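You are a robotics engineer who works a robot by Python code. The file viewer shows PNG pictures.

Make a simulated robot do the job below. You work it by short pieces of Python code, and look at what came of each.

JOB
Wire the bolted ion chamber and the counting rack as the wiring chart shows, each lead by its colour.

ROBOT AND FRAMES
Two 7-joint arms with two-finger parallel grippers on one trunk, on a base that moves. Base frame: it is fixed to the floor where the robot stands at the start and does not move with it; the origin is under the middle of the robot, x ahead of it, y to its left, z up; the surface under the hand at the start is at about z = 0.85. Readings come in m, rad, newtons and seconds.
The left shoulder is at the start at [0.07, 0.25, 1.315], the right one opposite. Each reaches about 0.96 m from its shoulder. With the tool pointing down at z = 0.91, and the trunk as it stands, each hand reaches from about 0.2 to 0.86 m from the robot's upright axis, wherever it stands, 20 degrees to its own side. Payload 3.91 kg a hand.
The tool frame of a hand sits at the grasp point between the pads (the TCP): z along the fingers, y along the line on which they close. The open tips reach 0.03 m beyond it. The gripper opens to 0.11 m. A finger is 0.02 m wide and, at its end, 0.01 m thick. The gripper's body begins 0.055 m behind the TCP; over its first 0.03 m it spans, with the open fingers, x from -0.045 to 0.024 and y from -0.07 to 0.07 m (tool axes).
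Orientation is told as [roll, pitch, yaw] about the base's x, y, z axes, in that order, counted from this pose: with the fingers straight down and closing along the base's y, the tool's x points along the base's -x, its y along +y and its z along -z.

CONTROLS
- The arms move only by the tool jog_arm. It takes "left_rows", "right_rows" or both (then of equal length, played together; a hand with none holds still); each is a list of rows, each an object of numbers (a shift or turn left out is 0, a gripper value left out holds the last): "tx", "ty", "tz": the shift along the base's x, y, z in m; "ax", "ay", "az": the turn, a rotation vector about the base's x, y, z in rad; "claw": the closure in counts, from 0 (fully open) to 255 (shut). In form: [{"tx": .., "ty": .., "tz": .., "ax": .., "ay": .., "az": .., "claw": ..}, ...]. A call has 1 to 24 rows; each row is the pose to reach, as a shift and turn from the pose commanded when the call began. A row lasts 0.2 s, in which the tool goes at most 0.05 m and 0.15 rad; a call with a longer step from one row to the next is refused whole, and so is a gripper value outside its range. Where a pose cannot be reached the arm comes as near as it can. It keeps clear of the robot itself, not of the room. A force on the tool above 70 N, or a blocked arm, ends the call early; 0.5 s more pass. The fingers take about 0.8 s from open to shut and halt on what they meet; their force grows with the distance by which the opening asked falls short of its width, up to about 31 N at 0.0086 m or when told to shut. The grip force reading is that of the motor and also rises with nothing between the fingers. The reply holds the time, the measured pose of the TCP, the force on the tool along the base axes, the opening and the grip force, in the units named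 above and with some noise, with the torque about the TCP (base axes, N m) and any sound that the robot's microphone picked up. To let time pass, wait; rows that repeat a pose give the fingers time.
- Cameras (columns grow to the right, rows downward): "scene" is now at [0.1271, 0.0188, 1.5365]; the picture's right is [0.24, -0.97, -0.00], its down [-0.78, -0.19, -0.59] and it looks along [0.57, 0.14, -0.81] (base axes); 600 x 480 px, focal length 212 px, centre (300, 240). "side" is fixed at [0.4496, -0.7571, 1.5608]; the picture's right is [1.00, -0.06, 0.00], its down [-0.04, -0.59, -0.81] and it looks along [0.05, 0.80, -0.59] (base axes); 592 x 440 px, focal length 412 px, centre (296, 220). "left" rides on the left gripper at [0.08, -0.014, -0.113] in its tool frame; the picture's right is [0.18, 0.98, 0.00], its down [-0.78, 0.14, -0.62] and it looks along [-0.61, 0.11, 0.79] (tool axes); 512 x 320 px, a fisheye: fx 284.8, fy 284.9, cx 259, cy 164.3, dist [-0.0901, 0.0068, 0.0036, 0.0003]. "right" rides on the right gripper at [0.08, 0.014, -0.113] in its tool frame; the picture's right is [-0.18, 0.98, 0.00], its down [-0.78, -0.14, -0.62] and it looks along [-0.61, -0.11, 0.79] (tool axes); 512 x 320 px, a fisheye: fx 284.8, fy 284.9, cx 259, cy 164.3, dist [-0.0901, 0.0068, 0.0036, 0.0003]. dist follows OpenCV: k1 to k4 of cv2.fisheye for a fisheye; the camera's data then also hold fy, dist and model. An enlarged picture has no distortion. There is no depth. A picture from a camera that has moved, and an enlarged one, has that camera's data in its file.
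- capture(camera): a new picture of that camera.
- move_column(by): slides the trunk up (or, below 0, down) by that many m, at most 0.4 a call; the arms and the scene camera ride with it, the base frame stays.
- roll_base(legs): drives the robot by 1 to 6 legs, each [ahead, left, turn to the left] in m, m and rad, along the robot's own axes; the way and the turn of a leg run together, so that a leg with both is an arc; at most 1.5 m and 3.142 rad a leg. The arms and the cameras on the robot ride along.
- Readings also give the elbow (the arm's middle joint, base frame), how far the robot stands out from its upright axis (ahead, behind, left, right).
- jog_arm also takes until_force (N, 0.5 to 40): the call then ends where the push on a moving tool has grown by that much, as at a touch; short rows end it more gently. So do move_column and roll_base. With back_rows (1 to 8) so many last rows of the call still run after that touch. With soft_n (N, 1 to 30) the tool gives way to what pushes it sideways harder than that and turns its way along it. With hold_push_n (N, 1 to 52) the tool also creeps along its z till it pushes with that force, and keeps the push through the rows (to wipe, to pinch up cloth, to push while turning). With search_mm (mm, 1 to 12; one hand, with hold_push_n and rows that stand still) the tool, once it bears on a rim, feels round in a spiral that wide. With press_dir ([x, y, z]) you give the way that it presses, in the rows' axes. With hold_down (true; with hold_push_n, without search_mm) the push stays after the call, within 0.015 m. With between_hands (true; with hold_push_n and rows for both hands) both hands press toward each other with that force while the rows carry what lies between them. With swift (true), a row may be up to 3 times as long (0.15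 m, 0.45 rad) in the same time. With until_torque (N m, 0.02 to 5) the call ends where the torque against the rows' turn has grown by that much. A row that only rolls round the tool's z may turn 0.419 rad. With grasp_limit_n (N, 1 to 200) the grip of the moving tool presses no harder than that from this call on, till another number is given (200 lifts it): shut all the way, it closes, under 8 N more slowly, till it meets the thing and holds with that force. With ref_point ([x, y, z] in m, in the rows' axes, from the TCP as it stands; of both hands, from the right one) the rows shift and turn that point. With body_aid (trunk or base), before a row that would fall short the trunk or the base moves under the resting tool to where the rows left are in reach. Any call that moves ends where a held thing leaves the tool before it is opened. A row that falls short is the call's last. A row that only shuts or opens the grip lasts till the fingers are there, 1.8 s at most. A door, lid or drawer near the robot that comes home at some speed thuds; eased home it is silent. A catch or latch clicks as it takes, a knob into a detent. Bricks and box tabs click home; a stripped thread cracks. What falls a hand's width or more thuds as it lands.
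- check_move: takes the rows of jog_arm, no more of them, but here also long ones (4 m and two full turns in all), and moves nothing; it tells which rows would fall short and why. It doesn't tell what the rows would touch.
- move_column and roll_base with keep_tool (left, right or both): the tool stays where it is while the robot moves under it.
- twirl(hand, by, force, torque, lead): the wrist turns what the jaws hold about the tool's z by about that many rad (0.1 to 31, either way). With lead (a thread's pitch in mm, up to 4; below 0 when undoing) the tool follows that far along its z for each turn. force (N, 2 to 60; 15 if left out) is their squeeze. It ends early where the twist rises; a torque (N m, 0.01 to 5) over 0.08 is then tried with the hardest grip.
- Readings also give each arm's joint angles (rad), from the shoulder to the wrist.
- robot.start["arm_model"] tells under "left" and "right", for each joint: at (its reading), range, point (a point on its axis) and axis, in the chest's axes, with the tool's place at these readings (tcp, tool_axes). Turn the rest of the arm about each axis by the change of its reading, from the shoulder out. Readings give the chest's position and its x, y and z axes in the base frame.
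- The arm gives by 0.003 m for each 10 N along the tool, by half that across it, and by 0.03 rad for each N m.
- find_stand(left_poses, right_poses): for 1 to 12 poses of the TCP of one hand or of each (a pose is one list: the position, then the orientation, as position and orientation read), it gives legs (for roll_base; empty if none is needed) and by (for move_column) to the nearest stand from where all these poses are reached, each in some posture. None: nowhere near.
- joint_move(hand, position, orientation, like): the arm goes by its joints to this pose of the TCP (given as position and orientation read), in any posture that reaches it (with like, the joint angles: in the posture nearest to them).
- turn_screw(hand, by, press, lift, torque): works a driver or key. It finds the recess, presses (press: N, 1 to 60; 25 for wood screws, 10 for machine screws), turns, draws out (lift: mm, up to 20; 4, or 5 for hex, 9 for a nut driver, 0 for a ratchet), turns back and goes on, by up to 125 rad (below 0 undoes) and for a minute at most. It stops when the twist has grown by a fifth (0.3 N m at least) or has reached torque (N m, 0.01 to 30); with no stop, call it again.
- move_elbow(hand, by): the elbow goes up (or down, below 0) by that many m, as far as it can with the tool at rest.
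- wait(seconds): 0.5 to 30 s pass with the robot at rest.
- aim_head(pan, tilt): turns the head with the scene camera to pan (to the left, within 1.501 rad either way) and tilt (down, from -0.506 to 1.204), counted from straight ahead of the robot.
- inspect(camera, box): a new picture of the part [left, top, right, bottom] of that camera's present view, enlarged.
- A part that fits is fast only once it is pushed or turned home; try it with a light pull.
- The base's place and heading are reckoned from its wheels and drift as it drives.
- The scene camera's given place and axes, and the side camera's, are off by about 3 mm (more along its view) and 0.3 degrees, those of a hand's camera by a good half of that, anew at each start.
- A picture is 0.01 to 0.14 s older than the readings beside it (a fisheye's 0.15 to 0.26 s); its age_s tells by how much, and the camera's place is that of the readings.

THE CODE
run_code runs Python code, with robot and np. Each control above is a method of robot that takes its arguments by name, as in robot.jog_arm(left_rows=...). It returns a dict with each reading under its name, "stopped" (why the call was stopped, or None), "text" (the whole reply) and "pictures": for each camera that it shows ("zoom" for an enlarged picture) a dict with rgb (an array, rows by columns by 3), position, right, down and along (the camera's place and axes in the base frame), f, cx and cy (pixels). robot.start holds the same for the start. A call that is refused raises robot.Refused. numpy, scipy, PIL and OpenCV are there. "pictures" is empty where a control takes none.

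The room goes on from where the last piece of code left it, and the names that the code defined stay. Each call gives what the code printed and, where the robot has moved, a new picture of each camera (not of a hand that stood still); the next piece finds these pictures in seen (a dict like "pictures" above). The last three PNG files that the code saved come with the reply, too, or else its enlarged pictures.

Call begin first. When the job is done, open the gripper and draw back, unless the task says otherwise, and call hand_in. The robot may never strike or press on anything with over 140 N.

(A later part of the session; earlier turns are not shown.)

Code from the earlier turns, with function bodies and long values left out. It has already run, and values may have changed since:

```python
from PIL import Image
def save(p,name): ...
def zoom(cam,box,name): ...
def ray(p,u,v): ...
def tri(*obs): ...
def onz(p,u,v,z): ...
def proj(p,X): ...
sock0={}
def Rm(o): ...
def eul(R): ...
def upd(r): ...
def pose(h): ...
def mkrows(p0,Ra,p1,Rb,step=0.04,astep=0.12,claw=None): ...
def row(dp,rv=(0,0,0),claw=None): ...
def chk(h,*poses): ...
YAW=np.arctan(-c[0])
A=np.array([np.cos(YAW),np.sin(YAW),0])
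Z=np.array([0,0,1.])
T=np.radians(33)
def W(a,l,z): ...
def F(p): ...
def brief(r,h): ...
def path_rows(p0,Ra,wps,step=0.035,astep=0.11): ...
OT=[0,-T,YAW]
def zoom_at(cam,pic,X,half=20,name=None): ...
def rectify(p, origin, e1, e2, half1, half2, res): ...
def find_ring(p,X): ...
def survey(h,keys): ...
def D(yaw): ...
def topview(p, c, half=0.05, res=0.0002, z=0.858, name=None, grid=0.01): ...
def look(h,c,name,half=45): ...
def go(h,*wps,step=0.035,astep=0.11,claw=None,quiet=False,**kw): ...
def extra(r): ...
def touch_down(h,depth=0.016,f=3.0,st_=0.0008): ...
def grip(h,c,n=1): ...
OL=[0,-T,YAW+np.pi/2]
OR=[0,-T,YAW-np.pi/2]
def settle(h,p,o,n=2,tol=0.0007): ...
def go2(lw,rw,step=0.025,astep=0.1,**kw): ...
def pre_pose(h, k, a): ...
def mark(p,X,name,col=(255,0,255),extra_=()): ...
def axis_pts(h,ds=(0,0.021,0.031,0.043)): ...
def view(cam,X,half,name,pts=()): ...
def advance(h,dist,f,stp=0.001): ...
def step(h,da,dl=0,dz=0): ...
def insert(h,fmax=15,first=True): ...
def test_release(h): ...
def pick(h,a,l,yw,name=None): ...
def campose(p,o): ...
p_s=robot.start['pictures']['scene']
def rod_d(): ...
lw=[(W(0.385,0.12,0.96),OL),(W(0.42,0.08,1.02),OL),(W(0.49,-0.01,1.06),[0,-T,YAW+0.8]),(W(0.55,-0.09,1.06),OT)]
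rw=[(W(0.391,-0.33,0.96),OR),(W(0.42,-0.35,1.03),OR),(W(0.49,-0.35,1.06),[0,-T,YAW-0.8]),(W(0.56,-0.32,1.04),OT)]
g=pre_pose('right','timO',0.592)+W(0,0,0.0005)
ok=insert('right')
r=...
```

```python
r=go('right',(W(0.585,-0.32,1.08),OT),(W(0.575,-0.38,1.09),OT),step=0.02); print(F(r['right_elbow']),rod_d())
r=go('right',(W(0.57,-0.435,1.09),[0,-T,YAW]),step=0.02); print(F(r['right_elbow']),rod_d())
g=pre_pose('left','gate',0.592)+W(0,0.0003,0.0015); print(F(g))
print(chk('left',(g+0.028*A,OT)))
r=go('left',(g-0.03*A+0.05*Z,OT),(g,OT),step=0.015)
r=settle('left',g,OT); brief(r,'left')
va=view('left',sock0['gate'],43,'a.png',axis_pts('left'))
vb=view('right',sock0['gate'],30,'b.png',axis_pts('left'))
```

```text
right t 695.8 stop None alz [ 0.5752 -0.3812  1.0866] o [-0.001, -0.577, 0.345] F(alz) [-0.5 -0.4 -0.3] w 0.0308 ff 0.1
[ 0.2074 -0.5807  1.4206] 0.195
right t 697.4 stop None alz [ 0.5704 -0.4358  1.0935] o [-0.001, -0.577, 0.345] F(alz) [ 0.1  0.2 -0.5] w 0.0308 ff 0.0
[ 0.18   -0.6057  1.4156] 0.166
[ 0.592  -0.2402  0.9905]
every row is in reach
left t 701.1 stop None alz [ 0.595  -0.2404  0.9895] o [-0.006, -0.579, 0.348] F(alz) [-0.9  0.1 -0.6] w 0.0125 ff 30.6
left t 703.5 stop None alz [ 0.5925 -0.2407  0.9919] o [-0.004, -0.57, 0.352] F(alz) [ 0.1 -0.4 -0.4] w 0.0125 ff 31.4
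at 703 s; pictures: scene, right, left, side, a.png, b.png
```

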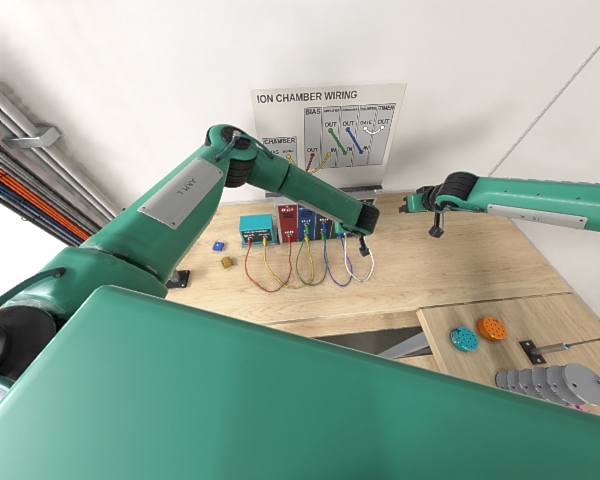

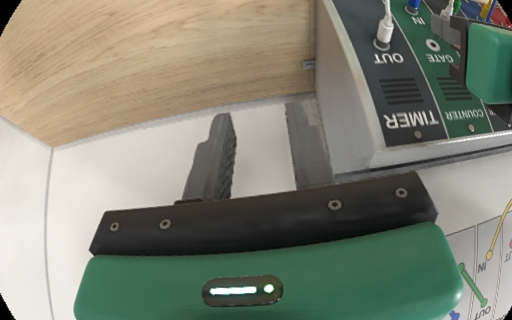

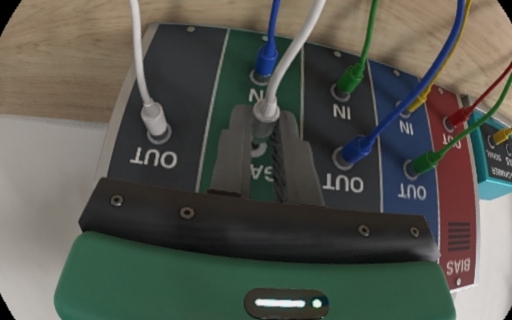

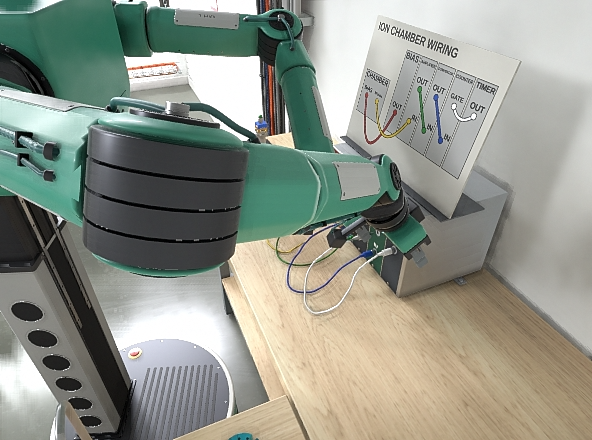

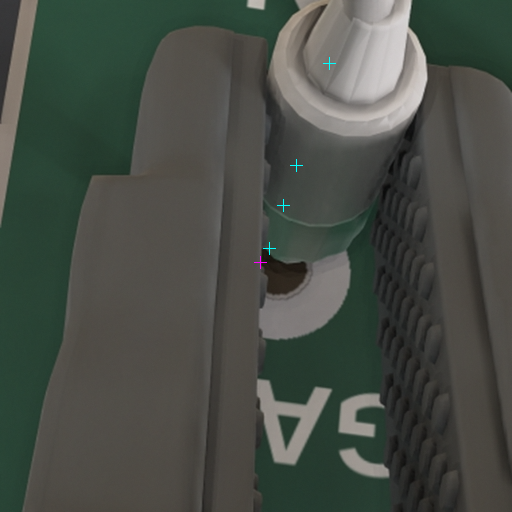

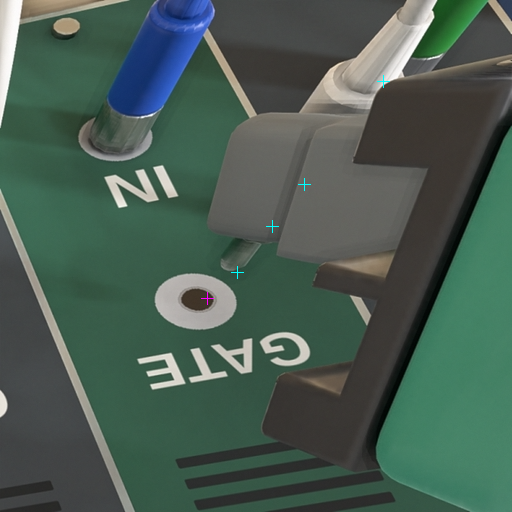

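```python
r,f=step('left',0.001,0.0009,-0.0007)
ok=insert('left')
va=view('left',sock0['gate'],43,'a.png')
if ok:
    r=test_release('left')
    vb=view('right',sock0['gate'],25,'b.png')
```

```text
left alz [ 0.5925 -0.2408  0.9912] F [ 0.5 -0.5 -0.4] tq [-0.03, -0.01, -0.01] w 0.0125 []
left t 707.7 stop None alz [ 0.6059 -0.2403  0.9892] o [-0.001, -0.564, 0.349] F(alz) [-1.6 -0.6 -3. ] w 0.0125 ff 30.5
["left joints allow a turn about the tool's z of: [1.92, -4.712]"]
left alz [ 0.6076 -0.2418  0.9907] F [-5.3  0.  -3. ] tq [-0.11, 0.19, -0.07] w 0.0125 []
left alz [ 0.6087 -0.2403  0.9902] F [-4.9  1.2 -2.9] tq [-0.06, 0.2, 0.03] w 0.0125 []
left alz [ 0.6092 -0.2403  0.9903] F [-6.1  2.1 -2.9] tq [-0.08, 0.22, 0.09] w 0.0125 []
left alz [ 0.6097 -0.24    0.9909] F [-9.   0.8 -1.3] tq [-0.08, 0.24, 0.02] w 0.0124 []
left alz [ 0.6107 -0.2403  0.9913] F [-10.6   0.9  -2.2] tq [-0.1, 0.31, 0.03] w 0.0124 []
left alz [ 0.6112 -0.2403  0.9913] F [-11.7   1.1  -2.3] tq [-0.06, 0.35, 0.04] w 0.0124 []
left alz [ 0.6116 -0.2414  0.9902] F [-13.6   0.2  -2.4] tq [-0.1, 0.36, 0.01] w 0.0124 []
left alz [ 0.6142 -0.2397  0.9896] F [-10.3  -0.6  -3. ] tq [-0.09, 0.31, 0.01] w 0.0124 ['heard: snap']
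left alz [ 0.6144 -0.2409  0.9909] F [-12.1   2.1  -1.8] tq [-0.05, 0.35, 0.08] w 0.0124 []
left alz [ 0.6145 -0.2409  0.991 ] F [-16.6   2.5  -2.8] tq [-0.12, 0.39, 0.05] w 0.0124 []
snap True
(0.6144 -12.1) (0.6143 -7.8) (0.6142 -4.1) (0.6142 -1.3) (0.6142 -2.0) (0.6142 -1.7) (0.6141 1.0) (0.6140 2.7) (0.6141 -0.4) (0.6142 -3.4) (0.6142 -7.6) (0.6144 -9.3) (0.6143 -12.0) (0.6143 -7.8) (0.6142 -1.8) 
left t 732.0 stop None alz [ 0.614  -0.2412  0.9905] o [-0.005, -0.568, 0.343] F(alz) [ 0.1 -0.1 -0.4] w 0.0303 ff 0.1
left t 733.1 stop None alz [ 0.6064 -0.2402  1.0204] o [-0.005, -0.568, 0.343] F(alz) [-0.5  0.5 -0.4] w 0.0303 ff 0.0
at 733 s; pictures: scene, left, side, a.png, b.png
```

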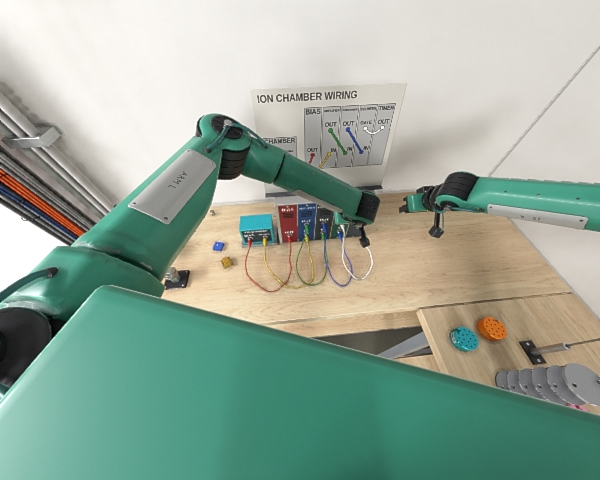

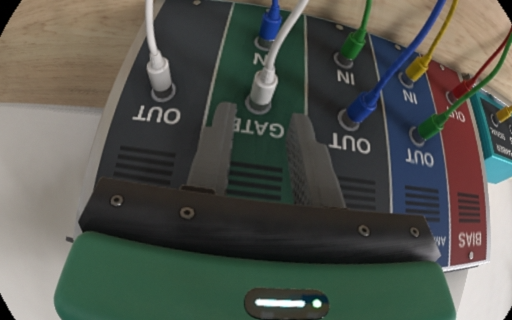

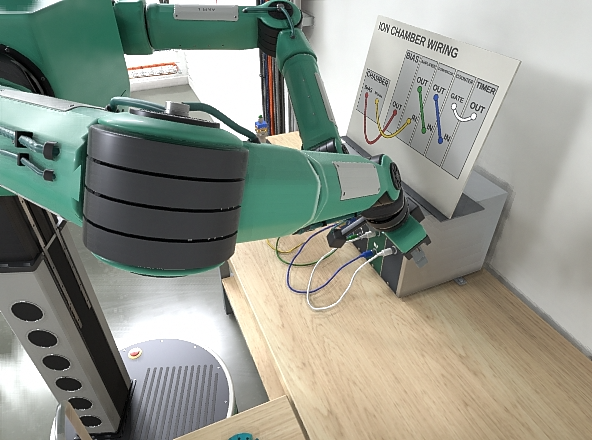

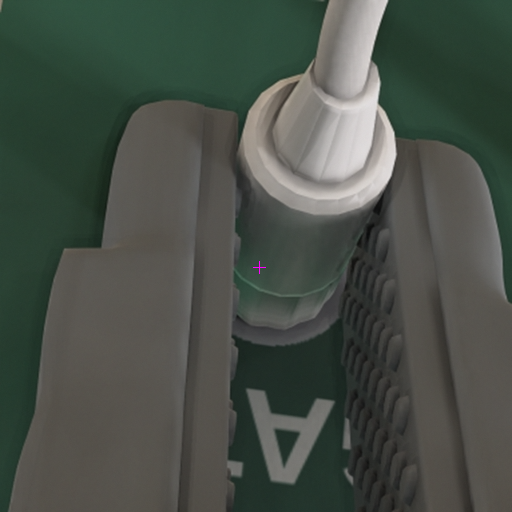

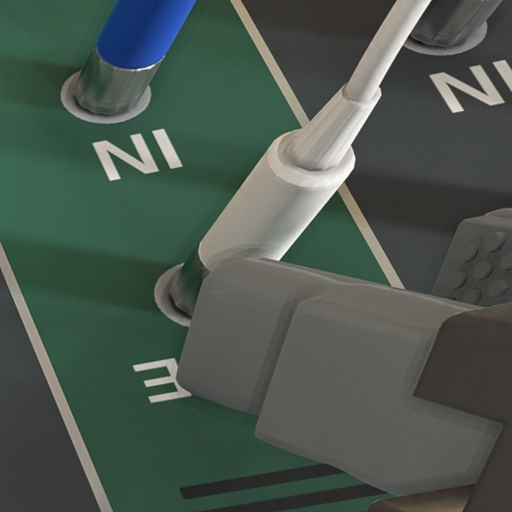

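```python
r=go('left',(W(0.58,-0.235,1.07),OT),(W(0.55,-0.15,1.10),OT),step=0.02)
r=go('left',(W(0.54,0.05,1.12),[0,-0.3,YAW]),(W(0.55,0.28,1.20),[0,0,0.1]),claw=0)
r=go('right',(W(0.54,-0.42,1.18),[0,-0.4,YAW])); print(rod_d())
r=go('right',(W(0.48,-0.45,1.36),[0,0,0]),claw=0); print(rod_d())
r=upd(robot.wait(seconds=3)); print(extra(r))
f1=zoom('scene',[228,190,392,305],'a.png')
f2=zoom('side',[290,160,420,280],'b.png')
p_n=robot.capture(camera='scene')['pictures']['scene']
a1=topview(p_s,(0.6,0.3),half=0.27,res=0.001,z=0.855,grid=0.1); a2=topview(p_n,(0.6,0.3),half=0.27,res=0.001,z=0.855,grid=0.1)
Image.fromarray(np.hstack([a1,a2])).save('c.png')
```

```text
left t 735.2 stop None alz [ 0.5508 -0.1487  1.101 ] o [0.004, -0.576, 0.347] F(alz) [-0.5 -0.3 -0.2] w 0.0303 ff 0.1
left t 738.9 stop None alz [0.5492 0.2799 1.1985] o [0.002, -0.007, 0.101] F(alz) [ 0.4  1.  -0.5] w 0.11 ff 0.2
right t 740.8 stop None alz [ 0.5405 -0.422   1.1778] o [0.008, -0.398, 0.349] F(alz) [0.  0.4 0.3] w 0.0308 ff 0.1
0.196
right t 742.5 stop None alz [ 0.4803 -0.4489  1.3609] o [-0.003, -0.002, 0.002] F(alz) [-0.9  0.4 -1. ] w 0.1101 ff 0.0
0.271
[]
at 746 s; pictures: scene, right, left, side, a.png, b.png, c.png
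```

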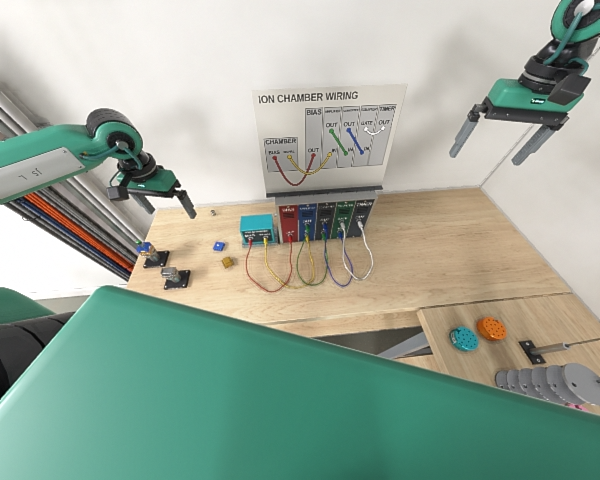

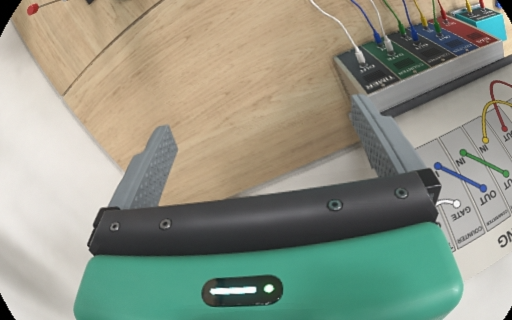

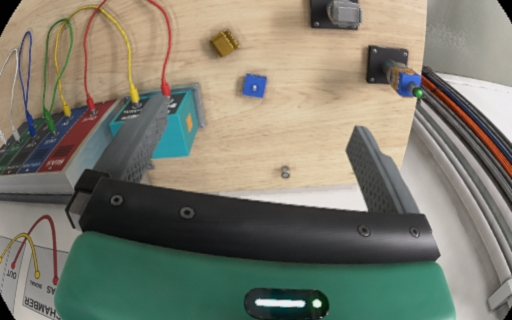

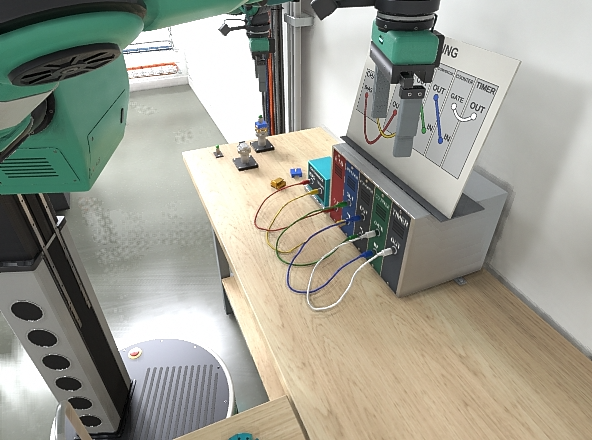

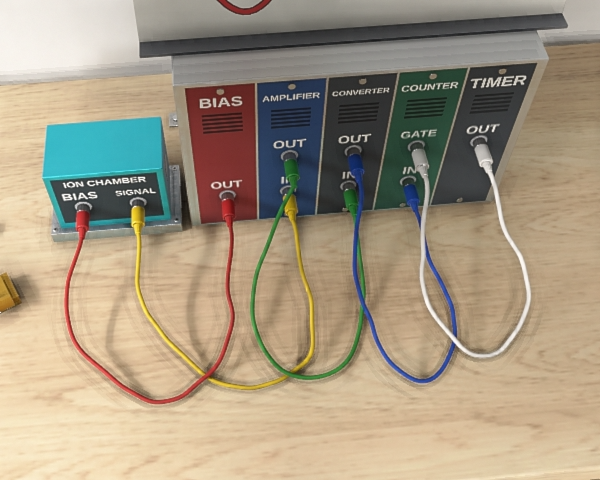

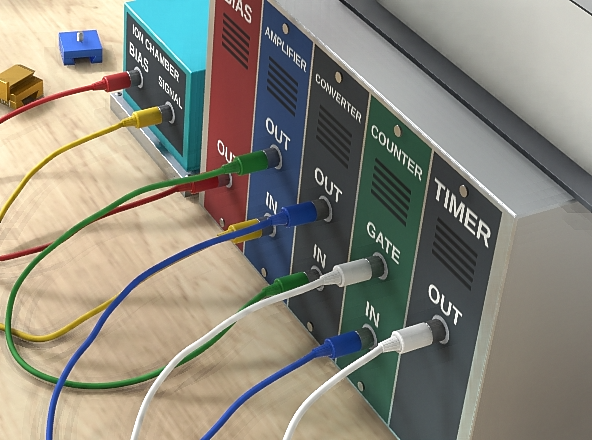

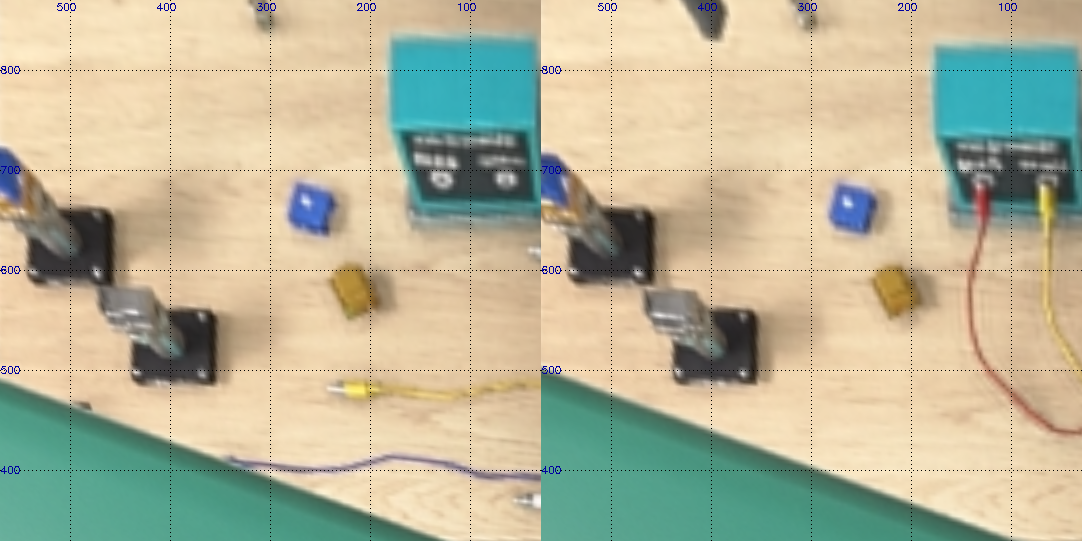

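Request:
hand_in()

```text
Handed in.
```

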